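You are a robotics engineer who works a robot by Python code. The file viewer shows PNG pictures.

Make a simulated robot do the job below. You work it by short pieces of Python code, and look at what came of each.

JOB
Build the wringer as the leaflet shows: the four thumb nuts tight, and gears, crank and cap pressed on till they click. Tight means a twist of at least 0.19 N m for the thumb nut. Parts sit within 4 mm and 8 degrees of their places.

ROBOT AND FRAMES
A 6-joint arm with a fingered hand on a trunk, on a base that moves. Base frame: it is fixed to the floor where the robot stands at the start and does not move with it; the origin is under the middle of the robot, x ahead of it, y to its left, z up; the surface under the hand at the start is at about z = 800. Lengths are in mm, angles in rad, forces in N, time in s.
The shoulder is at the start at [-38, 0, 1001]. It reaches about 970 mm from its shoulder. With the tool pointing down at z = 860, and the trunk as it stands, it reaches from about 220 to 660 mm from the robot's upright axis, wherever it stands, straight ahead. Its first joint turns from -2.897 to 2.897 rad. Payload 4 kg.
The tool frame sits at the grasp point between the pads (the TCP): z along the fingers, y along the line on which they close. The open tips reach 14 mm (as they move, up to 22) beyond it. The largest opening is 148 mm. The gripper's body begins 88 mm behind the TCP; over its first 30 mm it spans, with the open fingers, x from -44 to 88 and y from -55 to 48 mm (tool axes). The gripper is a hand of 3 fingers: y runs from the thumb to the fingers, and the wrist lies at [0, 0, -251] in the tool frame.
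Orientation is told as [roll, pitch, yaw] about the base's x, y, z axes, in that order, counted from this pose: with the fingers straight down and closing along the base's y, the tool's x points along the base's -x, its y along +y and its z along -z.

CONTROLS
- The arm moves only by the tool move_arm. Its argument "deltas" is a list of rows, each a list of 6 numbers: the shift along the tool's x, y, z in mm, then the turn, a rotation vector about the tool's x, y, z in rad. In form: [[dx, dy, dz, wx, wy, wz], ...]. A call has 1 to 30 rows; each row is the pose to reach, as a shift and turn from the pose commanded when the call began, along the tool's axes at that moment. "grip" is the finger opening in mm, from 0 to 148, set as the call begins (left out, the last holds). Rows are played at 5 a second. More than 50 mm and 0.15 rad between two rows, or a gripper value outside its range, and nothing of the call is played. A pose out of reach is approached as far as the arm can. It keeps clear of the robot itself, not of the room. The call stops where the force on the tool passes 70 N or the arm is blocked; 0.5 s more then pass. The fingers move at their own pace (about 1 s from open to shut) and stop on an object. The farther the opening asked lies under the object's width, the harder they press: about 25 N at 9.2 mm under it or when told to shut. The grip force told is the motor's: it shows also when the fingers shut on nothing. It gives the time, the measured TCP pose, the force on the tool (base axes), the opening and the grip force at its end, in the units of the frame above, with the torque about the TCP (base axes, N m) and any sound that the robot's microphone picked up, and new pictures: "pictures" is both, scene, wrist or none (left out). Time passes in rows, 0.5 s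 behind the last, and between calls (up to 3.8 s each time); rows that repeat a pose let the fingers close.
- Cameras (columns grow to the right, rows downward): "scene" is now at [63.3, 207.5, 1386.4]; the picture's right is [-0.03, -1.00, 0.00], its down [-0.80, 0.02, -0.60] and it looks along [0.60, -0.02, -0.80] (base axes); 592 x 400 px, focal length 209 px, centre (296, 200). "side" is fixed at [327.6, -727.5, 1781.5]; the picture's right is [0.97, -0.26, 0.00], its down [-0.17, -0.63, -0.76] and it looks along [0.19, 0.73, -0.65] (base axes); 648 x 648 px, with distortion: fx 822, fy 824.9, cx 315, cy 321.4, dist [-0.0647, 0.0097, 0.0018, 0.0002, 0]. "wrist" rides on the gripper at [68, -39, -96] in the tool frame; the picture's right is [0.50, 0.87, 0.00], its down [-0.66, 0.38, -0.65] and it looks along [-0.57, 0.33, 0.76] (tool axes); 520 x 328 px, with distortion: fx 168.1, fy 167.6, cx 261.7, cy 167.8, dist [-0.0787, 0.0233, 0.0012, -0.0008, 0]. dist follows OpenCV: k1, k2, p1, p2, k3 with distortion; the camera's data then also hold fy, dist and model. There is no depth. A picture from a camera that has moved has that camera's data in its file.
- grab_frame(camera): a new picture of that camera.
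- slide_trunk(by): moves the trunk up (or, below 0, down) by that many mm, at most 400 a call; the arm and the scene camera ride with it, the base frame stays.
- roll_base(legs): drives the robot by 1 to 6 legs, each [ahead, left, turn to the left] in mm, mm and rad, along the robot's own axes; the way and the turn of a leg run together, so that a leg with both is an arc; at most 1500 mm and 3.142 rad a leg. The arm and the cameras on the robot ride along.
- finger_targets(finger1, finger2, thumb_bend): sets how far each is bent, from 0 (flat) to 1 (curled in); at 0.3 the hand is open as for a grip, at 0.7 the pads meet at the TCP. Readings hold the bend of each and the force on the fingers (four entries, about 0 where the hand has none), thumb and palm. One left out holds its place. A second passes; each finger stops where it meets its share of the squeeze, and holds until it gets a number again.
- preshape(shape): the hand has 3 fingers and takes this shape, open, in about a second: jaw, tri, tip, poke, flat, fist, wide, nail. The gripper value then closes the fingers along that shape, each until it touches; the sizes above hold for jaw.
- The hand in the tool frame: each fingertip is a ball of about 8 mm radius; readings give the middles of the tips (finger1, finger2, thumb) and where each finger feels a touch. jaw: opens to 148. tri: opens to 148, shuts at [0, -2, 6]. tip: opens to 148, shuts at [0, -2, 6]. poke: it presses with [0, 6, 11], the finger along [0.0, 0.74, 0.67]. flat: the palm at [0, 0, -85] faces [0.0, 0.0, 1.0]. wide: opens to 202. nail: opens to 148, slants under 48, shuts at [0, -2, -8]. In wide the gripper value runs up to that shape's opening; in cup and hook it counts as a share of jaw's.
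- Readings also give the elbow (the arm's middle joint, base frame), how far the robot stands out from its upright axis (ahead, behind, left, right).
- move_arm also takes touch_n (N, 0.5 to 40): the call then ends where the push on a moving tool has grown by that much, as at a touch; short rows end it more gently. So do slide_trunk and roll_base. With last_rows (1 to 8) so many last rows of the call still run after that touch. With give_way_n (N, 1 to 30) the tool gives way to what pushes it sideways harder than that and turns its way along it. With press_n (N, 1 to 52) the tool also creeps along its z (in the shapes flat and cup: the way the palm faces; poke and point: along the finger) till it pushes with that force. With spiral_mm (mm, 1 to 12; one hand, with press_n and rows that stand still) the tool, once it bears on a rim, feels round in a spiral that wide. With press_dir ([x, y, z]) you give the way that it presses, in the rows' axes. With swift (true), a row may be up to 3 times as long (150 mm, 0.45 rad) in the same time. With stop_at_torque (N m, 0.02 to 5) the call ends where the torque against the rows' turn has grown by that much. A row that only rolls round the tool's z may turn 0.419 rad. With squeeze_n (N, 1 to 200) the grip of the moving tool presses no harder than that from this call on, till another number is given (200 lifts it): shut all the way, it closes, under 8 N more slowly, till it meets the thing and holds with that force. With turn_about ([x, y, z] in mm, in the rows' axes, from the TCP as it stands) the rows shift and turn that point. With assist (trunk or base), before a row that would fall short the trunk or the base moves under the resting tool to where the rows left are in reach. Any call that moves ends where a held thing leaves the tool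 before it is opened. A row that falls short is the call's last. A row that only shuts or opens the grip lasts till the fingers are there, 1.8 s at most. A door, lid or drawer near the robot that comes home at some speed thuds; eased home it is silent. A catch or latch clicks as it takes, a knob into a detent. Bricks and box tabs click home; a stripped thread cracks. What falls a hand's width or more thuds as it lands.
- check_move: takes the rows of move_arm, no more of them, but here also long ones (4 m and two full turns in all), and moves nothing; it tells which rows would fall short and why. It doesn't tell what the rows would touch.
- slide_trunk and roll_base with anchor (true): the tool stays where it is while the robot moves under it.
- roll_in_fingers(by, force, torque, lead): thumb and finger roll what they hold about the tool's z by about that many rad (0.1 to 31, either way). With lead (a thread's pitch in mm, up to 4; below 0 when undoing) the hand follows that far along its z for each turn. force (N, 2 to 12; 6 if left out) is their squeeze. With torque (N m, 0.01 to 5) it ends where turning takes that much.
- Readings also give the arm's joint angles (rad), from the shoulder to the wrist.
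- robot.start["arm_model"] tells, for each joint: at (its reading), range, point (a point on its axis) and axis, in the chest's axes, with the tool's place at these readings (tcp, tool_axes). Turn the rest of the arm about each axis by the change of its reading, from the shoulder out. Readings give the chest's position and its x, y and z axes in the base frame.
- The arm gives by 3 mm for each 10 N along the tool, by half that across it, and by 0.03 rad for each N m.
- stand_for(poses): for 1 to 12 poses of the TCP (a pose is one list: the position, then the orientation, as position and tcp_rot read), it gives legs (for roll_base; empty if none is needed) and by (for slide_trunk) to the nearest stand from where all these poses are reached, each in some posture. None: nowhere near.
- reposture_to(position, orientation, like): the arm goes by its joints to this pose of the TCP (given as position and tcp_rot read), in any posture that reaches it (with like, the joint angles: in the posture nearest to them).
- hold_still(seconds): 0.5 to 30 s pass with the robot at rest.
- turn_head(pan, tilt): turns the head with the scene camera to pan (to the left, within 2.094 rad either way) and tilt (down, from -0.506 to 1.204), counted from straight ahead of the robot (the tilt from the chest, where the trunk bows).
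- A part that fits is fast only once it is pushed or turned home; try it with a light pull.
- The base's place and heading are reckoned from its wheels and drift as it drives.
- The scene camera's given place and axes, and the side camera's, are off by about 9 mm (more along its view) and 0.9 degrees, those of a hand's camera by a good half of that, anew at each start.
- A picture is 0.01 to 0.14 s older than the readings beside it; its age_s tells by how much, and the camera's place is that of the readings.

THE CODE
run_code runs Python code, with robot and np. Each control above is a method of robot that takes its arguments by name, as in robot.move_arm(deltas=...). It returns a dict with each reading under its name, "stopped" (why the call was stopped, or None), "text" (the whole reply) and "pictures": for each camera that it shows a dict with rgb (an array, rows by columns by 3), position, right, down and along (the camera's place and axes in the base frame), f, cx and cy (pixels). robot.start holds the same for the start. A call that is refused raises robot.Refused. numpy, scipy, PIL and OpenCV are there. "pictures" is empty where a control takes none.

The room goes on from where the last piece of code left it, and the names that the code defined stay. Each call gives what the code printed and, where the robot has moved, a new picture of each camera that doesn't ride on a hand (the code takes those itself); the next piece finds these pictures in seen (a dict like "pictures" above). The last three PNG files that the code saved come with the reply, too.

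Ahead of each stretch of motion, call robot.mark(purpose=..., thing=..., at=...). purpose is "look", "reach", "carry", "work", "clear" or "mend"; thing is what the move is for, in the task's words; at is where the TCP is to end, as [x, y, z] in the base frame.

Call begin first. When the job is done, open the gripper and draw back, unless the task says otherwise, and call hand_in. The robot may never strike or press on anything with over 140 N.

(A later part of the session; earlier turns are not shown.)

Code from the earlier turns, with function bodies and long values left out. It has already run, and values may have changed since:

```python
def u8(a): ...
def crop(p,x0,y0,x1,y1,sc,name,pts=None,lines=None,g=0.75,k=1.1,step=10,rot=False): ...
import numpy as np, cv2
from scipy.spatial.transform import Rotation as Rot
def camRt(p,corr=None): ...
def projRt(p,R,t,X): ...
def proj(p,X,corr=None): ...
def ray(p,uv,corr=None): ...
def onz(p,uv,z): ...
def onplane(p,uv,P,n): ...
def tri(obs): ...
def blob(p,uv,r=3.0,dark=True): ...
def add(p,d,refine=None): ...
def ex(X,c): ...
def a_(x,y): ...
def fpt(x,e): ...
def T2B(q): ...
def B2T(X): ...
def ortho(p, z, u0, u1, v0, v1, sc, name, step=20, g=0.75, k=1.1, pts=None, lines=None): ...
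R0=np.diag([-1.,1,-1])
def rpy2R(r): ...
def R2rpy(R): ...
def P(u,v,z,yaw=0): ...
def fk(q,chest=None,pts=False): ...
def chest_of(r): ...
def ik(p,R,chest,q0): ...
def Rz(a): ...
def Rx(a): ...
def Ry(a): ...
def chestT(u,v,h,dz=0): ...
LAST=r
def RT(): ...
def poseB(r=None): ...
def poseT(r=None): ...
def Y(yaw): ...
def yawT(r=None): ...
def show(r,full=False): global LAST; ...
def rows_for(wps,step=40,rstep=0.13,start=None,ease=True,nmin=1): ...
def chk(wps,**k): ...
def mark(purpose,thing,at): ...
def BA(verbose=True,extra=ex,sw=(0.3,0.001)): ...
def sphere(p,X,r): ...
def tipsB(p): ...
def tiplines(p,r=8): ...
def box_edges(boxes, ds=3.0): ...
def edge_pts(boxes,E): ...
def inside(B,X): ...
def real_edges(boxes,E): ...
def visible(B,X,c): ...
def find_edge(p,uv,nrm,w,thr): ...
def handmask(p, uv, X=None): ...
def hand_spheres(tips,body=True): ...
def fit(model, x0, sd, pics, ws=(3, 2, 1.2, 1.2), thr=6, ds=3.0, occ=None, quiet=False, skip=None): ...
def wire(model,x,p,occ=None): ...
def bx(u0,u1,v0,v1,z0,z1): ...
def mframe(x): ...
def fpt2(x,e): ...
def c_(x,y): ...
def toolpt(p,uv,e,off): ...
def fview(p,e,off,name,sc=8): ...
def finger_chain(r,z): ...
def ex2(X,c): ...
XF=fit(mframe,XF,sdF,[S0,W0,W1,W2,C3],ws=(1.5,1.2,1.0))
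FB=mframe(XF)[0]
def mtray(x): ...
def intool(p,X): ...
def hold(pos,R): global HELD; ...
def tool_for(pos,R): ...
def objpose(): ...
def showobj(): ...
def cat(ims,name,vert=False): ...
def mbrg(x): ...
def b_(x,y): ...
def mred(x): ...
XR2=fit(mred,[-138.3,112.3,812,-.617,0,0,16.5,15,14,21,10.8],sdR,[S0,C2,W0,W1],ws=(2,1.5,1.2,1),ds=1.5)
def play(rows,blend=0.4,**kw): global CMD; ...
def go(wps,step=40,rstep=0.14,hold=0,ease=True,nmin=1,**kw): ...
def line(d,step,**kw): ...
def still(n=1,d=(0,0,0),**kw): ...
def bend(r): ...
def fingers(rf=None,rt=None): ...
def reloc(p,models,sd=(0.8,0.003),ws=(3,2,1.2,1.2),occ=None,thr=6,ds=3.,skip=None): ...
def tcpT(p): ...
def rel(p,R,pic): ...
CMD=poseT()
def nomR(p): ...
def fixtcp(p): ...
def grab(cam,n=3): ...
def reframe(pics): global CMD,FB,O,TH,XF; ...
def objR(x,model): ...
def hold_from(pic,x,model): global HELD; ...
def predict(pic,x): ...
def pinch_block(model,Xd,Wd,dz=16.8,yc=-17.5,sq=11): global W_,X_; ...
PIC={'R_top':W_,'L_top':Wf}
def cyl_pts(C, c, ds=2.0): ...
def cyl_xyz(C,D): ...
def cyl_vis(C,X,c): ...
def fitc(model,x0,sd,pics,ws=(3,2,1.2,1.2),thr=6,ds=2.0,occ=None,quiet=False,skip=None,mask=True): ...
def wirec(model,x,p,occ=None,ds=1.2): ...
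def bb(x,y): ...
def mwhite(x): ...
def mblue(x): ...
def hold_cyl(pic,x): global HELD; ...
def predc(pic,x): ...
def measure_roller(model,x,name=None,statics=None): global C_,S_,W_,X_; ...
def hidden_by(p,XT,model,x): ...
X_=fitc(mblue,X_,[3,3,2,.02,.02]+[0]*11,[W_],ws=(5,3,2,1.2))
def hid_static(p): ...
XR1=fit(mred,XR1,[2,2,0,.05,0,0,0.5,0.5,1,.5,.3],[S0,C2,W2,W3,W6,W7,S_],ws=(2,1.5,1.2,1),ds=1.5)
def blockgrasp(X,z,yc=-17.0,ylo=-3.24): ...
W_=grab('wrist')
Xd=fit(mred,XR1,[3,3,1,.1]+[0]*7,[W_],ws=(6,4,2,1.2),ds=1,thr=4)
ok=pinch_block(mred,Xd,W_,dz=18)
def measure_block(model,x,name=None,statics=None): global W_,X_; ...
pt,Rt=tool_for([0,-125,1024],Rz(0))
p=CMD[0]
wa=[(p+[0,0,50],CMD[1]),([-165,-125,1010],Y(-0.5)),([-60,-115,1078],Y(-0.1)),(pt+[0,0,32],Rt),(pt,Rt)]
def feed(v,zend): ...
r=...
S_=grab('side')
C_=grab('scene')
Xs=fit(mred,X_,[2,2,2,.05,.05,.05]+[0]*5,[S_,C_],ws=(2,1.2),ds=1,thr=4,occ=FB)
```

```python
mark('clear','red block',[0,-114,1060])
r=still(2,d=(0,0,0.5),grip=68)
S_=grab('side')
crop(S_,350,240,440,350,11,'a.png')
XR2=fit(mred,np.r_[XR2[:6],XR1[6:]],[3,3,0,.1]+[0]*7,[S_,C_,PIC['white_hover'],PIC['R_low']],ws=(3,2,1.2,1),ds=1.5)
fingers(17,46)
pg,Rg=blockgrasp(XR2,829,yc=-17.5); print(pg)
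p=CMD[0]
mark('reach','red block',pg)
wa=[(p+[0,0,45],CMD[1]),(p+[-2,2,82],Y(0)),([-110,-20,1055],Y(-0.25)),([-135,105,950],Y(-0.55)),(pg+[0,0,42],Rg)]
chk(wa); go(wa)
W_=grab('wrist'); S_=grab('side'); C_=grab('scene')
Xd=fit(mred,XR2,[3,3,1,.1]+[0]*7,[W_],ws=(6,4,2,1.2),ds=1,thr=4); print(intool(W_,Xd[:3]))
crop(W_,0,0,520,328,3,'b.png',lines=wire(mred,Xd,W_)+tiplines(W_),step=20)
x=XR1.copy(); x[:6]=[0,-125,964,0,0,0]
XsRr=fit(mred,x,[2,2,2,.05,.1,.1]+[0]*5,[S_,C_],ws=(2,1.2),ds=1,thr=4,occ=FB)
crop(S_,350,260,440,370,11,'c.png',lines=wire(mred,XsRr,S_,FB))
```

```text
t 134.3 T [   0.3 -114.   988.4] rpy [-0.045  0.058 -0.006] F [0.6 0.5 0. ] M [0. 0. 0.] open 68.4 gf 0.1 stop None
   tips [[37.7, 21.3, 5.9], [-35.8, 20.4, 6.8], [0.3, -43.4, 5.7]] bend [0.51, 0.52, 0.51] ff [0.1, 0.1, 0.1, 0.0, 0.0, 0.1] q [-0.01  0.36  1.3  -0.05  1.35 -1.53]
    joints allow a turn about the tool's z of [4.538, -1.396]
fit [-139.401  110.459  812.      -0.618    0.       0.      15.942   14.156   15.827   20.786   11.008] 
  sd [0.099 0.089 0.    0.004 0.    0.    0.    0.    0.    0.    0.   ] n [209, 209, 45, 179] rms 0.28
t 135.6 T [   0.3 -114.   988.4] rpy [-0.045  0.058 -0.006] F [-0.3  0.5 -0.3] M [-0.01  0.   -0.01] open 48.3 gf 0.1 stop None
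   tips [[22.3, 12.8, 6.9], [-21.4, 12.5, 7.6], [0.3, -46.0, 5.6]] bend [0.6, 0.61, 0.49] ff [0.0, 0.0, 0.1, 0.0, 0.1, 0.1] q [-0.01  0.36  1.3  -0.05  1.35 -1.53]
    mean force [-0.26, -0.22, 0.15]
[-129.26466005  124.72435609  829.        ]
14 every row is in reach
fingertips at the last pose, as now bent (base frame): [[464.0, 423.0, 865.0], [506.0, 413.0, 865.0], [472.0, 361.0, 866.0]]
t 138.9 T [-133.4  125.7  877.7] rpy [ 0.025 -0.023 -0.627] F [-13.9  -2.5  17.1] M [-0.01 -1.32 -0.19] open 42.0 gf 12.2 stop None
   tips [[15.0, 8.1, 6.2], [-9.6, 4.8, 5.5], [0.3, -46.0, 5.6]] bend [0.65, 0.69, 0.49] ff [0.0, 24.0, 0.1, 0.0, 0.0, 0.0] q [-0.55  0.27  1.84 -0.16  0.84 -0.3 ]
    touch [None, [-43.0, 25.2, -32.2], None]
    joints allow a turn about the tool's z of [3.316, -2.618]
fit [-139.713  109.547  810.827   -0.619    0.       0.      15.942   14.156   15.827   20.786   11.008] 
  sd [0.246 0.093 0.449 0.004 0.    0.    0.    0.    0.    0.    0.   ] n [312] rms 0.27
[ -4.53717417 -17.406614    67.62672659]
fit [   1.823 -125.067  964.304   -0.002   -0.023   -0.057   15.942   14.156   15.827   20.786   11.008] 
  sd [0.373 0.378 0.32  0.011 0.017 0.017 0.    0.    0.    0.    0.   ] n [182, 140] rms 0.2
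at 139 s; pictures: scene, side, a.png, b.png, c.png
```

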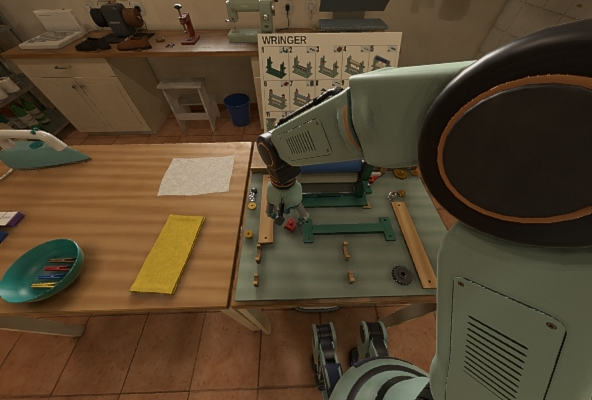

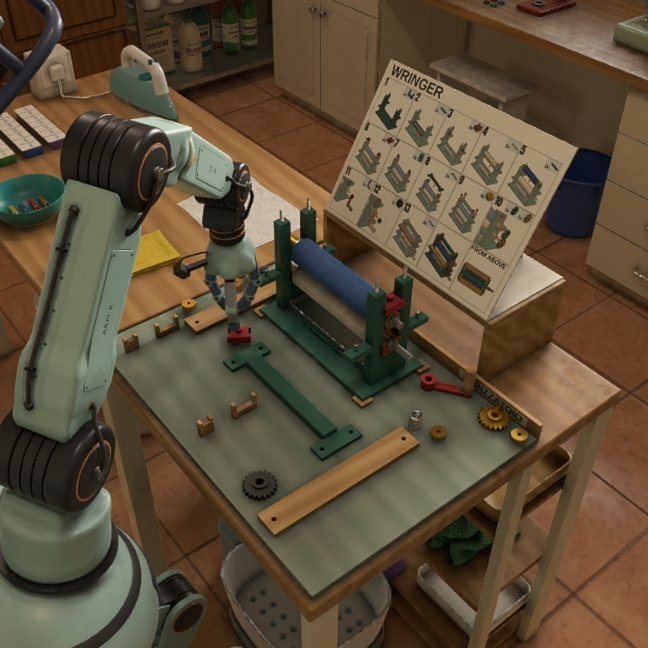

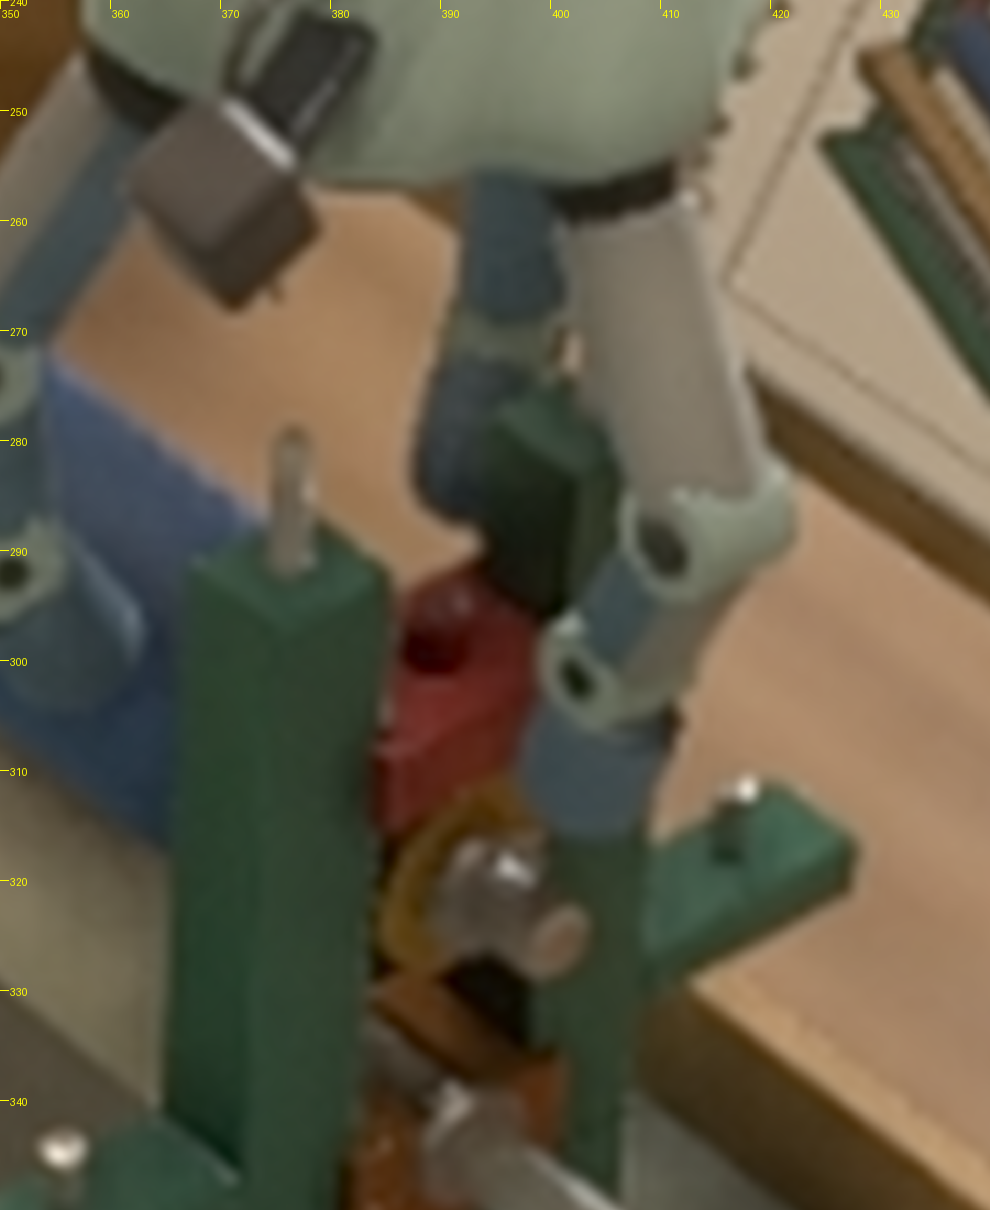

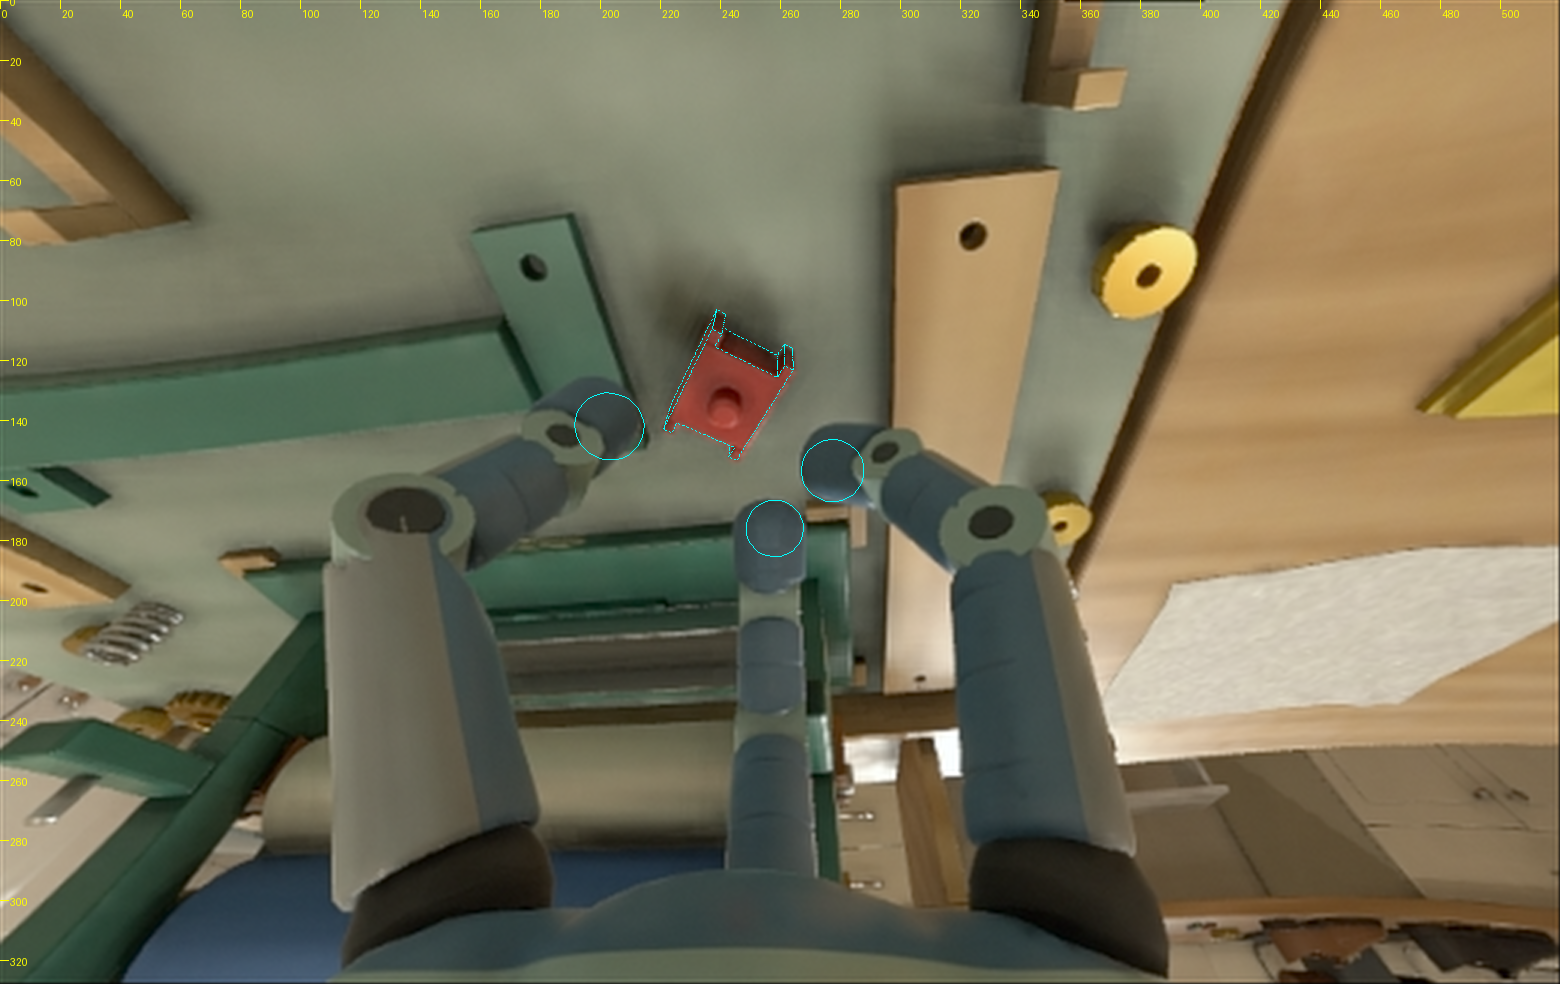

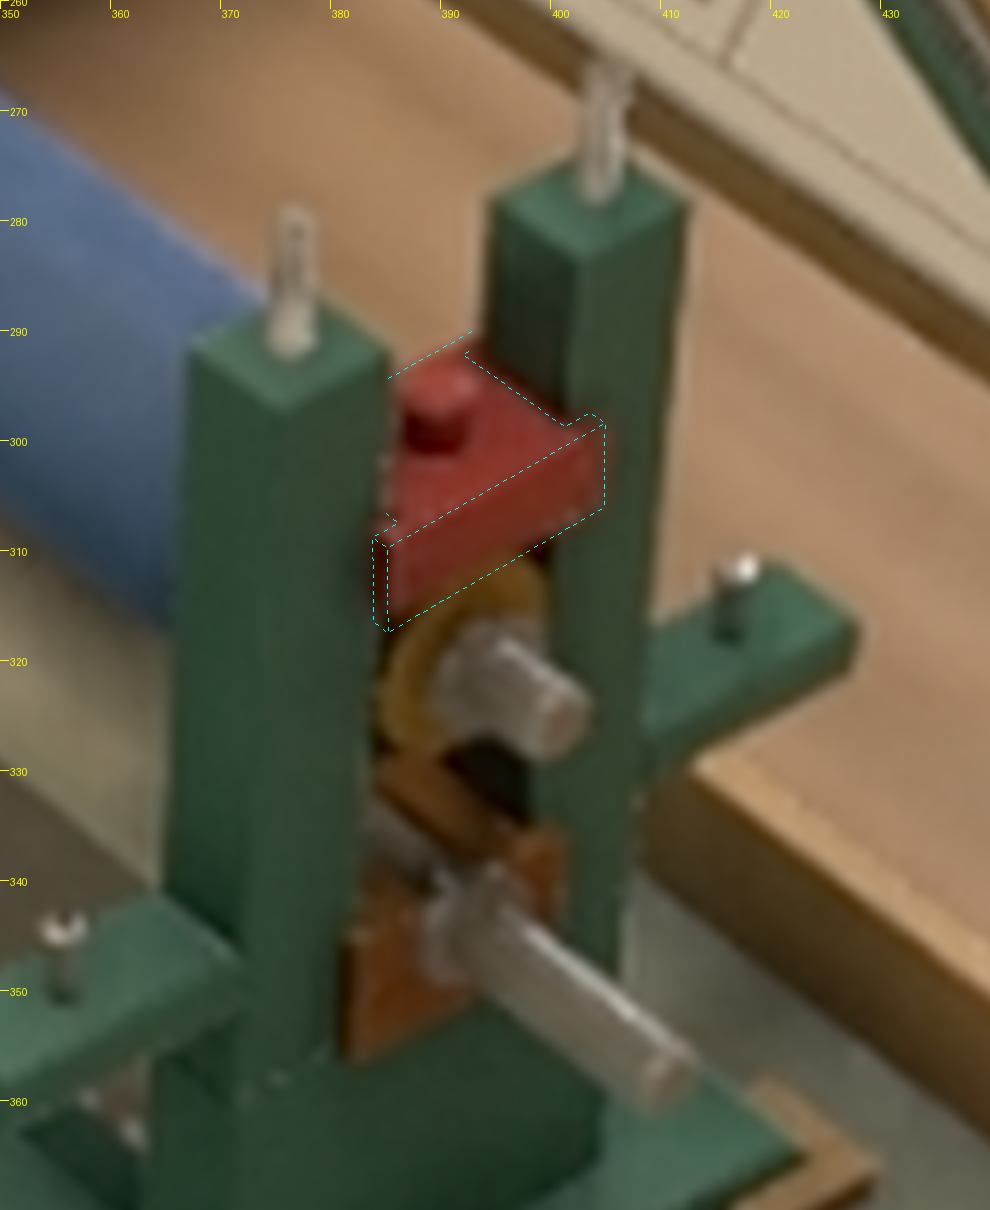

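```python
import inspect
print(XF.round(2)); print(XR2.round(2)); print(XR1.round(2))
print(LAST['text'])
Wc=grab('wrist'); Sc=grab('side'); Cc=grab('scene')
crop(Wc,0,0,520,328,2.5,'a.png',lines=wire(mframe,XF,Wc),step=20)
crop(Sc,200,100,648,450,3,'b.png',lines=wire(mframe,XF,Sc),step=20)
crop(Cc,150,80,450,330,4,'c.png',step=20)
```

```text
[   0.      0.      0.    822.24  149.18   68.46  124.9    28.3    10.87    9.61 1011.07  880.4    84.98  899.64  909.85    9.57   59.39   30.     33.      5.  ]
[-139.4   110.46  812.     -0.62    0.      0.     15.94   14.16   15.83   20.79   11.01]
[-231.86 -144.44  812.     -0.86    0.      0.     15.94   14.16   15.83   20.79   11.01]
time: 138.9
position: [477.9, 404.0, 877.7]
tcp_rot: [0.025, -0.023, -0.232]
contact_force: [-11.9, -7.7, 17.1]
moment: [0.5, -1.22, -0.19]
opening: 42.0
grip_force: 12.2
shape: fingers
bend: [0.65, 0.69, 0.49]
finger forces: [0.0, 24.0, 0.1, 0.0, 0.0, 0.0]
fingertips: [[15.0, 8.1, 6.2], [-9.6, 4.8, 5.5], [0.3, -46.0, 5.6]]
touch: [-, [-43.0, 25.2, -32.2], -]
joint angles: [-0.548, 0.267, 0.0, 1.841, -0.155, 0.84, -0.295]
elbow: [318.5, 156.1, 1321.7]
joints allow a turn about the tool's z of: [3.316, -2.618]
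trunk travel left (down, up): [-150.0, 167.0]
robot x, y, heading: [216.1, 33.3, 0.401]
stands out: [442.0, 317.0, 336.0, 260.0]
chest position: [151.7, 6.2, 1008.1]
chest axes: [[0.9018, 0.3863, -0.1938], [-0.3936, 0.9193, 0.0006], [0.1784, 0.0758, 0.981]]
head pan, tilt: [-0.03, 0.929]
at 139 s; pictures: a.png, b.png, c.png
```

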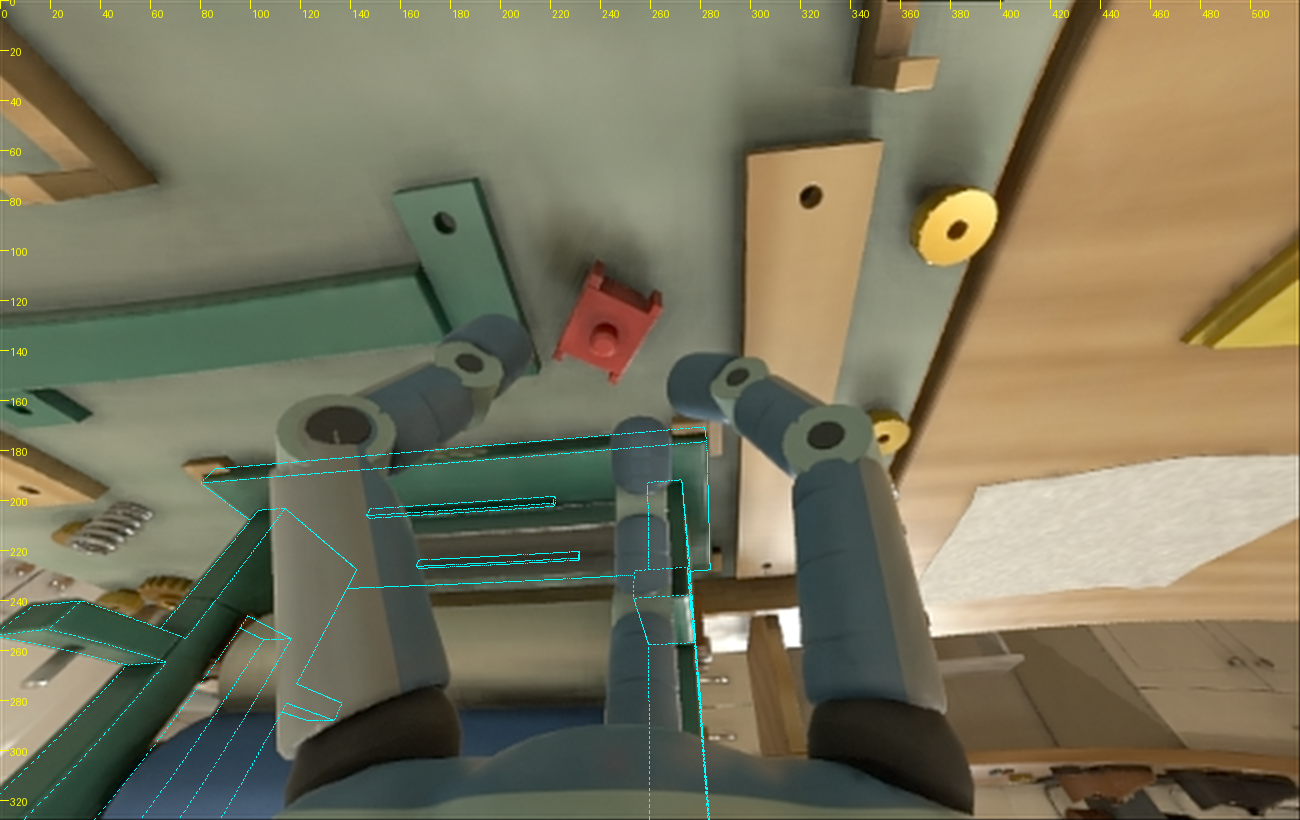

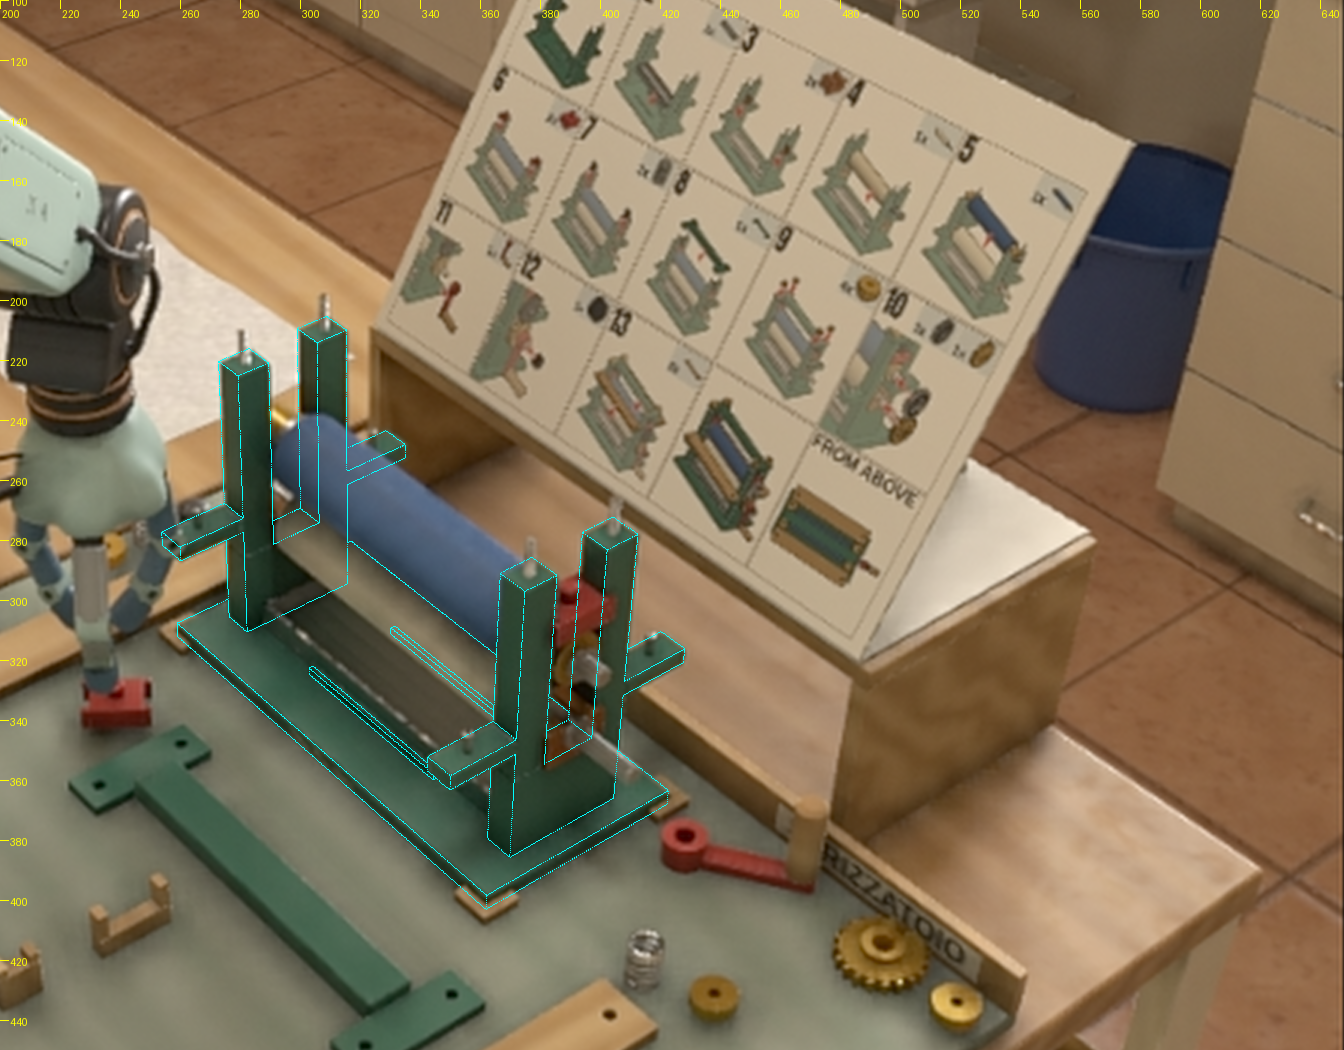

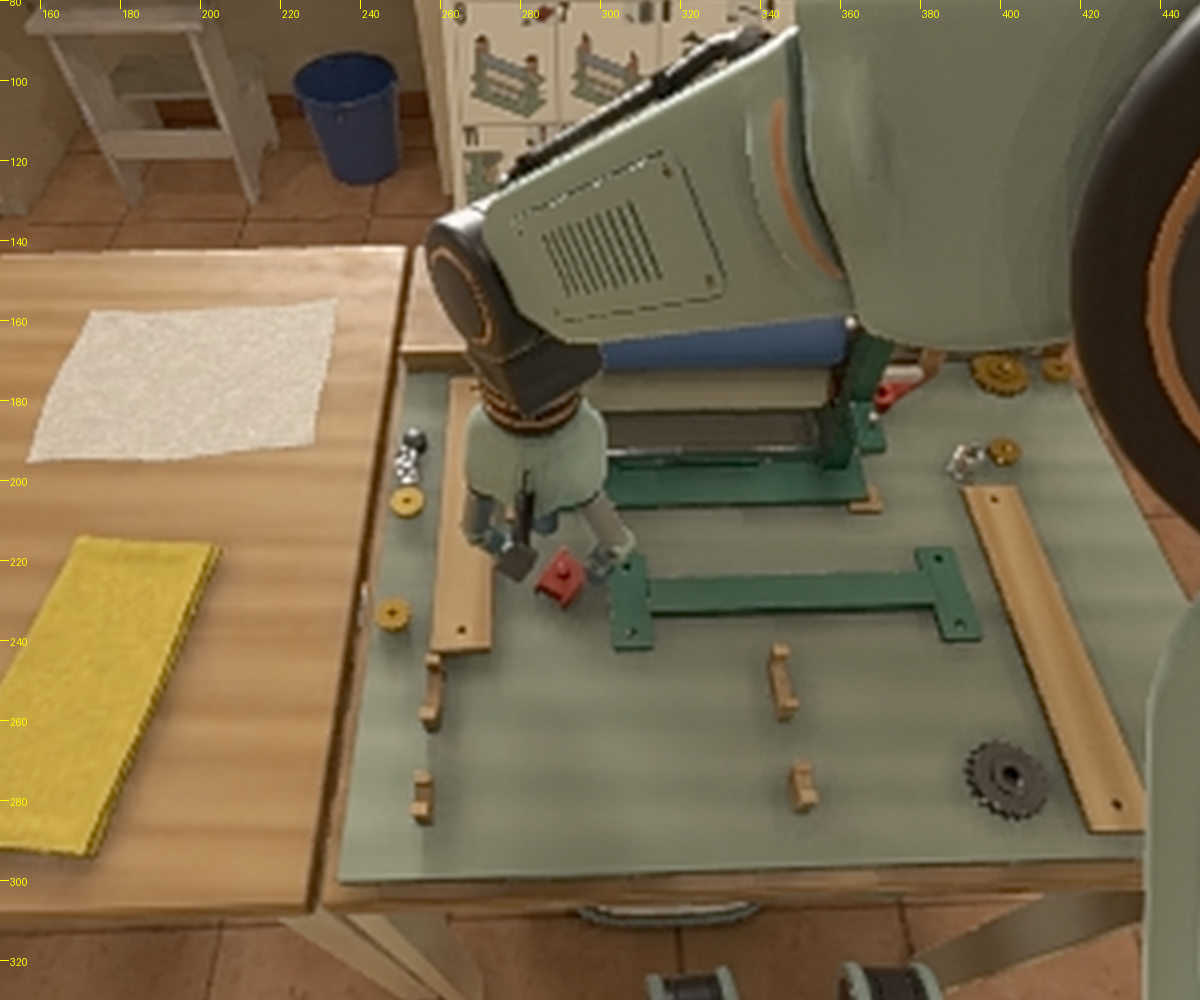

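```python
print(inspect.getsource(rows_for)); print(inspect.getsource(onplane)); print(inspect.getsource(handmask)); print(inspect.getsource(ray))
def toolray(p,uv):
    c=np.array(p['position']); d=ray(p,uv)
    if isinstance(d,tuple): c,d=d
    pp,RR=p['tcp']; return RR.T@(c-pp),RR.T@np.array(d).ravel()
def onfinger(p,uv,ang,off):
    c,d=toolray(p,uv); e=np.array([np.cos(ang),np.sin(ang),0]); n=np.array([-np.sin(ang),np.cos(ang),0])
    s=np.sign(n@c); t=(s*off-n@c)/(n@d); X=c+t*d; return np.array([X@e,X[2]]).round(1)
for uv in [(330,174),(295,150.5),(277,155),(355,300)]: print('f1',uv,onfinger(Wc,uv,np.pi/6,9),onfinger(Wc,uv,np.pi/6,0))
for uv in [(135,170),(187.5,145),(200,139),(150,295)]: print('th',uv,onfinger(Wc,uv,-np.pi/2,9),onfinger(Wc,uv,-np.pi/2,0))
XR2=fit(mred,XR2,[3,3,0,.1,0,0,0,0,0,0,0],[Wc],ws=(5,3,2,1.2),ds=1,thr=4)
ortho(Wc,818.4,-230,-80,20,180,6,'a.png',step=10)
print(XR2.round(2))
```

```text
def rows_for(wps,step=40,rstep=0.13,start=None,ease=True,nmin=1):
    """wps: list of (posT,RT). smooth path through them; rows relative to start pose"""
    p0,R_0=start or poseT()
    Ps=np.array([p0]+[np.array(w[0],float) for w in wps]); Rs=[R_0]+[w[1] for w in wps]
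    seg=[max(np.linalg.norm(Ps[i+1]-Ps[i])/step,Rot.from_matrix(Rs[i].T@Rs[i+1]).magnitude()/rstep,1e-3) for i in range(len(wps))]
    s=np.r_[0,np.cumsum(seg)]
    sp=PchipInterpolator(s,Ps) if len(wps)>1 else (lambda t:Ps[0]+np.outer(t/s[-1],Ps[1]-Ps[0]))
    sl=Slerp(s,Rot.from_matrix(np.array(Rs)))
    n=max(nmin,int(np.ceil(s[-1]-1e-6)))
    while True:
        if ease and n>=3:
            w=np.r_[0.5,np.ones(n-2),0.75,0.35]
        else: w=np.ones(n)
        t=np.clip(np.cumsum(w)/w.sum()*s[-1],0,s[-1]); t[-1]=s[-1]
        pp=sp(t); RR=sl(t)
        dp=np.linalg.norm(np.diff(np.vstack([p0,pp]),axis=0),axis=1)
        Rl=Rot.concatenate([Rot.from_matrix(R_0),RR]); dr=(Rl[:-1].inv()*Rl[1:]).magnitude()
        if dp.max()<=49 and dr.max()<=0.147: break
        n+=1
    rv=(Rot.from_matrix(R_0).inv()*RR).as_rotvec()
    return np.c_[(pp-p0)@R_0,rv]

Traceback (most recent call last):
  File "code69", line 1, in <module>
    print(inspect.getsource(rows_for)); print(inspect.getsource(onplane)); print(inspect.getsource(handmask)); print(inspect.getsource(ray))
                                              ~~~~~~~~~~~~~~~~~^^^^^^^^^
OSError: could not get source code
at 139 s; pictures: none, as the robot has not moved
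```

```python
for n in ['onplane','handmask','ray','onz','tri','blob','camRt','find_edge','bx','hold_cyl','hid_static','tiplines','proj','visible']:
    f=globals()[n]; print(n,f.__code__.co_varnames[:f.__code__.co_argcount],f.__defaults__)
print(ray(Wc,(330,174)))
def toolray(p,uv):
    c=camRt(p)[1]; d=ray(p,uv)
    if isinstance(d,tuple): c,d=d
    pp,RR=p['tcp']; return RR.T@(c-pp),RR.T@np.array(d).ravel()
def onfinger(p,uv,ang,off):
    c,d=toolray(p,uv); e=np.array([np.cos(ang),np.sin(ang),0]); n=np.array([-np.sin(ang),np.cos(ang),0])
    s=np.sign(n@c); t=(s*off-n@c)/(n@d); X=c+t*d; return np.array([X@e,X[2]]).round(1)
for uv in [(330,174),(295,150.5),(277,155),(355,300)]: print('f1',uv,onfinger(Wc,uv,np.pi/6,9),onfinger(Wc,uv,np.pi/6,0))
for uv in [(135,170),(187.5,145),(200,139),(150,295)]: print('th',uv,onfinger(Wc,uv,-np.pi/2,9),onfinger(Wc,uv,-np.pi/2,0))
XR2=fit(mred,XR2,[3,3,0,.1,0,0,0,0,0,0,0],[Wc],ws=(5,3,2,1.2),ds=1,thr=4)
ortho(Wc,818.4,-230,-80,20,180,6,'a.png',step=10)
print(XR2.round(2))
```

```text
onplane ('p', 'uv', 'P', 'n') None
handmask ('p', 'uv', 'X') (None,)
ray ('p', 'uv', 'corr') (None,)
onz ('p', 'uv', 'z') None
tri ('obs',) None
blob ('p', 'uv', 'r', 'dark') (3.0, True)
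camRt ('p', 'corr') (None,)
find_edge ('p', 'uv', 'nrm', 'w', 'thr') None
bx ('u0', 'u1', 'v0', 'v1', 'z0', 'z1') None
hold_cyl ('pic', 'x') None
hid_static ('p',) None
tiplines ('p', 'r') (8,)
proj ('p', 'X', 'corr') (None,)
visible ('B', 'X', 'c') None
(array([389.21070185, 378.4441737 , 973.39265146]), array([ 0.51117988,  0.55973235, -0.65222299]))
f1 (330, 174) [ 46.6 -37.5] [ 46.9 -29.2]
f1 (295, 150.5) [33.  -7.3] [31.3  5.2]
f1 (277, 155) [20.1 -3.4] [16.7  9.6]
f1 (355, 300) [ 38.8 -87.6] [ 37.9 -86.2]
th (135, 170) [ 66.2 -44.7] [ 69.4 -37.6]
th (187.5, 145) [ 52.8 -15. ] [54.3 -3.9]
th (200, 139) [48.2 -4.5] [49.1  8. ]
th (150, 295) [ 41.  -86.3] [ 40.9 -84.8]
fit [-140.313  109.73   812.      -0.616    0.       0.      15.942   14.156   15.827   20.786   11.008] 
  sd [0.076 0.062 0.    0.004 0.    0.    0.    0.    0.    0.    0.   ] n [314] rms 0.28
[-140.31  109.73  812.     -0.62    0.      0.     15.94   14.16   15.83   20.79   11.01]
at 139 s; pictures: a.png
```

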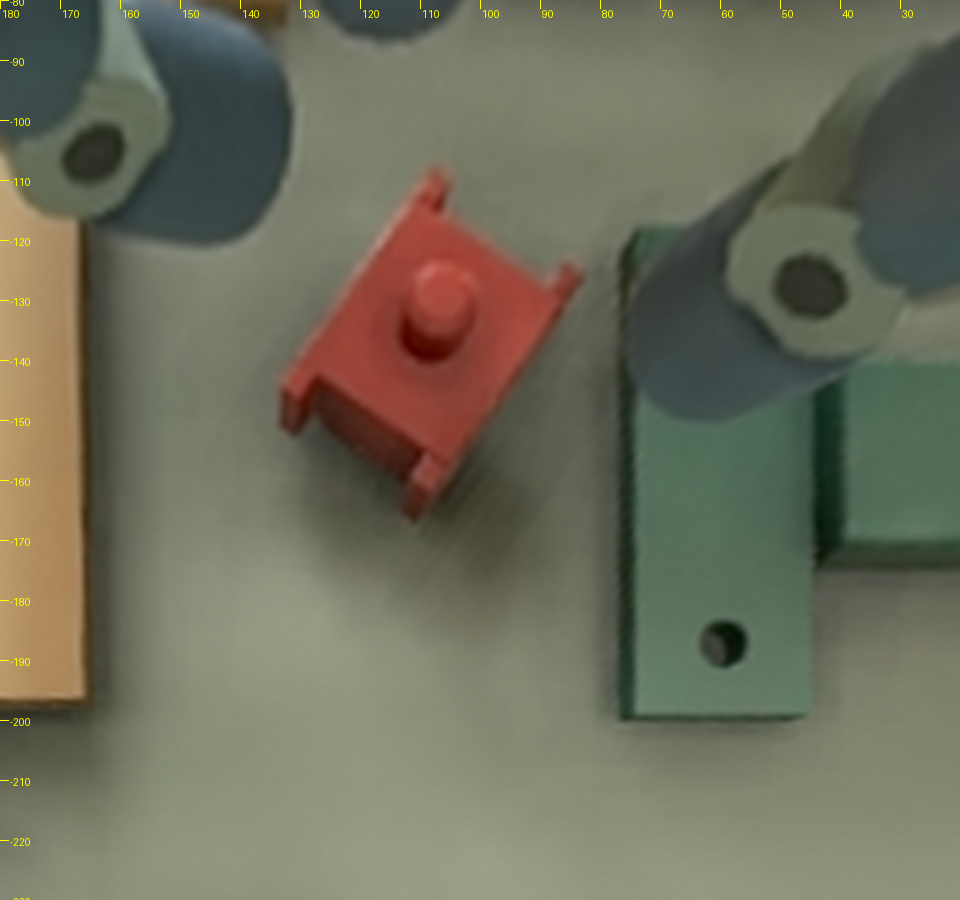

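```python
def finger_pts(r):
    a=np.radians(np.interp(r,[6,17,46,82],[62,50,18,-20])); tip=np.array([r,6.]); dj=tip+21.5*np.array([np.sin(a),-np.cos(a)])
    b=np.array([38.,-91]); d=dj-b; L=np.linalg.norm(d); L=min(L,86.9); x=(L*L+54**2-33**2)/(2*L); h=np.sqrt(max(54**2-x*x,0)); e=d/np.linalg.norm(d)
    k=b+x*e+h*np.array([e[1],-e[0]]); return b,k,dj,tip
def handsph(rf,rt=None):
    rt=rf if rt is None else rt; S=[]
    for ang,r in((np.pi/6,rf),(5*np.pi/6,rf),(-np.pi/2,rt)):
        P=finger_pts(r); e=np.array([np.cos(ang),np.sin(ang)])
        for (a,b,ra,rb) in((P[0],P[1],12,11),(P[1],P[2],11,9),(P[2],P[3],9,8.5)):
            for t in np.linspace(0,1,7): q=a+(b-a)*t; S.append([*(e*q[0]),q[1],ra+(rb-ra)*t])
    for z in(-97,-115,-130):
        for a in np.arange(12)*np.pi/6: S.append([38*np.cos(a),38*np.sin(a),z,12])
        S.append([0,0,z,12])
        for a in np.arange(6)*np.pi/3: S.append([19*np.cos(a),19*np.sin(a),z,12])
    S.append([69,-39,-102,19])
    for z in range(-150,-300,-20): S.append([0,0,z,48])
    return np.array(S)
print([np.round(finger_pts(r),1).tolist() for r in (17,46,82)])
OBS={}
for i,b in enumerate(np.array(FB)): OBS['frame%d'%i]=b
print(np.array(FB)[0])
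for s in(-1,1):
    for q in(-1,1):
        OBS['stud%d%d'%(q,s)]=np.array(bx(q*28.3-3,q*28.3+3,s*125-3,s*125+3,1011,1034))
        OBS['peg%d%d'%(q,s)]=np.array(bx(q*65-3,q*65+3,s*125-3,s*125+3,910,923))
OBS['mat']=np.array(bx(-370,95,-400,270,790,812)); OBS['wall']=np.array(bx(95,107,-400,270,790,840))
OBS['rollers']=np.array(bx(-25,25,-112,112,873,972))
OBS['barL']=np.array(bx(-199,-114,45,75,812,818.4)); OBS['barR']=np.array(bx(-199,-114,-205,-175,812,818.4)); OBS['bar']=np.array(bx(-171,-142,-175,45,812,828))
OBS['boardL']=np.array(bx(-196,85,167,213,812,820.2)); OBS['boardR']=np.array(bx(-337,-57,-276,-231,812,820.2))
def clearance(p,R,S,skip=(),top=3):
    X=S[:,:3]@R.T+np.array(p); out=[]
    for k,b in OBS.items():
        if k in skip: continue
        b=np.array(b).reshape(2,3) if np.array(b).size==6 else b
        d=np.linalg.norm(np.maximum(np.maximum(b[0]-X,X-b[1]),0),axis=1)-S[:,3]; i=d.argmin(); out.append((round(float(d[i]),1),k,S[i,:3].round().tolist()))
    return sorted(out)[:top]
def pathclear(wps,S,skip=(),start=None,**k):
    st=start or CMD; rows=rows_for(wps,start=st,**k); worst=[]
    for r in rows:
        p=st[0]+st[1]@r[:3]; R=st[1]@Rot.from_rotvec(r[3:]).as_matrix(); c=clearance(p,R,S,skip,1)[0]; worst.append((c[0],c[1],p.round().tolist()))
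    return len(rows),sorted(worst)[:3],worst[-1]
print(clearance(*poseT(),handsph(17,46)))
XR2[:2]=[-139.6,110.3]
pg,Rg=blockgrasp(XR2,830,yc=-18.7,ylo=-3.9); print(pg,clearance(pg,Rg,handsph(12,46),top=5))
wps=[(np.array([-146,124,890.]),Y(-0.66)),(np.array([-160,112,897.]),Y(-1.6)),(np.array([-158,101,892.]),Y(-2.8)),(pg+[0,0,42],Rg)]
print(pathclear(wps,handsph(17,46),rstep=0.145))
chk(wps,rstep=0.145)
```

```text
[[[38.0, -91.0], [47.3, -37.8], [33.5, -7.8], [17.0, 6.0]], [[38.0, -91.0], [65.8, -44.7], [52.6, -14.4], [46.0, 6.0]], [[38.0, -91.0], [68.9, -46.7], [74.6, -14.2], [82.0, 6.0]]]
[ -68.46292715 -149.17916602  811.239066     68.46292715  149.17916602  822.239066  ]
[(-5.5, 'frame10', [-39.0, 22.0, -33.0]), (8.7, 'peg-11', [-41.0, 24.0, -38.0]), (37.5, 'frame9', [-41.0, 24.0, -38.0])]
[-150.39715708   95.03201392  830.        ] [(1.4, 'barL', [13.0, 7.0, 4.0]), (3.5, 'mat', [10.0, 6.0, 6.0]), (15.8, 'bar', [26.0, 15.0, -6.0]), (16.9, 'frame10', [69.0, -39.0, -102.0]), (17.3, 'peg-11', [69.0, -39.0, -102.0])]
(23, [(10.5, 'frame10', [-146.0, 124.0, 890.0]), (17.7, 'frame10', [-151.0, 121.0, 893.0]), (17.9, 'frame9', [-154.0, 97.0, 880.0])], (20.7, 'frame10', [-150.0, 95.0, 872.0]))
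23 every row is in reach
fingertips at the last pose, as now bent (base frame): [[490.0, 359.0, 860.0], [467.0, 367.0, 862.0], [487.0, 415.0, 859.0]]
at 139 s; pictures: scene, side
```

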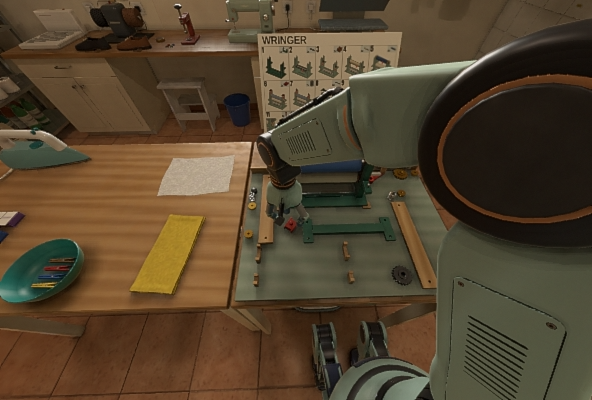

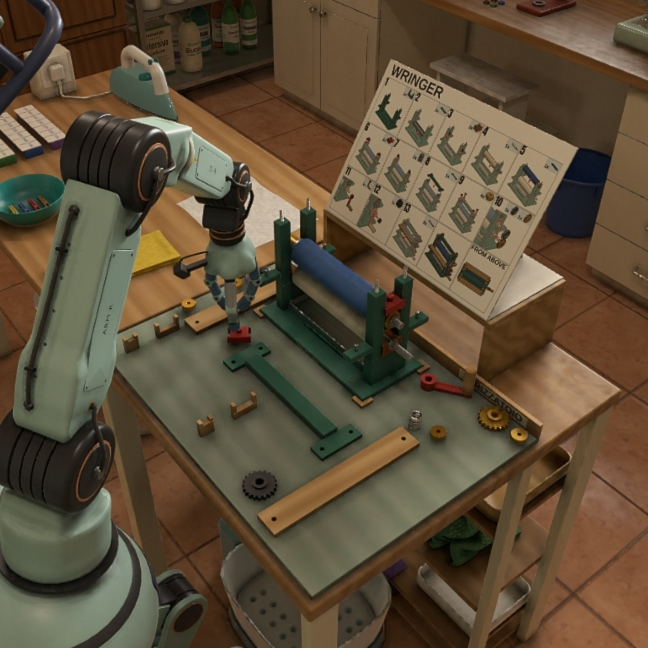

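```python
mark('mend','red block',pg+[0,0,42])
r=go(wps,rstep=0.145)
r=fingers(12,46)
Wd=grab('wrist'); reloc(Wd,[mframe(XF)],ws=(4,3,2,1.2),skip=hid_static(Wd))
XR2=fit(mred,XR2,[3,3,0,.1,0,0,0,0,0,0,0],[Wd],ws=(5,3,2,1.2),ds=1,thr=4); print(intool(Wd,XR2[:3]))
crop(Wd,0,0,520,328,2.5,'a.png',lines=wire(mframe,XF,Wd)+wire(mred,XR2,Wd),step=20)
ortho(Wd,818.4,-200,-80,20,180,6,'b.png',step=10)
```

```text
t 144.0 T [-145.8   94.4  867.1] rpy [ 0.023 -0.029  2.532] F [ 0.1 -0.  -0.4] M [-0.   -0.01  0.02] open 42.0 gf 0.1 stop None
   tips [[15.0, 8.1, 6.2], [-14.6, 9.3, 6.0], [0.3, -46.0, 5.6]] bend [0.65, 0.65, 0.49] ff [0.0, 0.1, 0.0, 0.0, 0.0, 0.0] q [-0.49  0.25  1.9  -0.1   0.86  2.74]
    joints allow a turn about the tool's z of [0.175, -5.76]
t 144.8 T [-145.6   94.4  867.2] rpy [ 0.023 -0.03   2.533] F [ 0.6 -0.7 -1.1] M [-0.01  0.02 -0.01] open 39.3 gf 0.1 stop None
   tips [[11.9, 6.1, 6.3], [-11.9, 7.0, 5.9], [0.3, -46.0, 5.6]] bend [0.67, 0.67, 0.49] ff [0.0, 0.0, 0.1, 0.0, 0.0, 0.0] q [-0.49  0.25  1.9  -0.1   0.86  2.74]
    mean force [0.05, 0.13, -0.01]
reloc n 124 rms 0.77 dTCP [ 0.42  0.44 -0.48] drot [0.0067 0.0149 0.    ]
fit [-141.552  110.939  812.      -0.615    0.       0.      15.942   14.156   15.827   20.786   11.008] 
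  sd [0.086 0.072 0.    0.004 0.    0.    0.    0.    0.    0.    0.   ] n [276] rms 0.28
[ -2.68340869 -19.04482415  55.84569566]
at 145 s; pictures: scene, side, a.png, b.png
```

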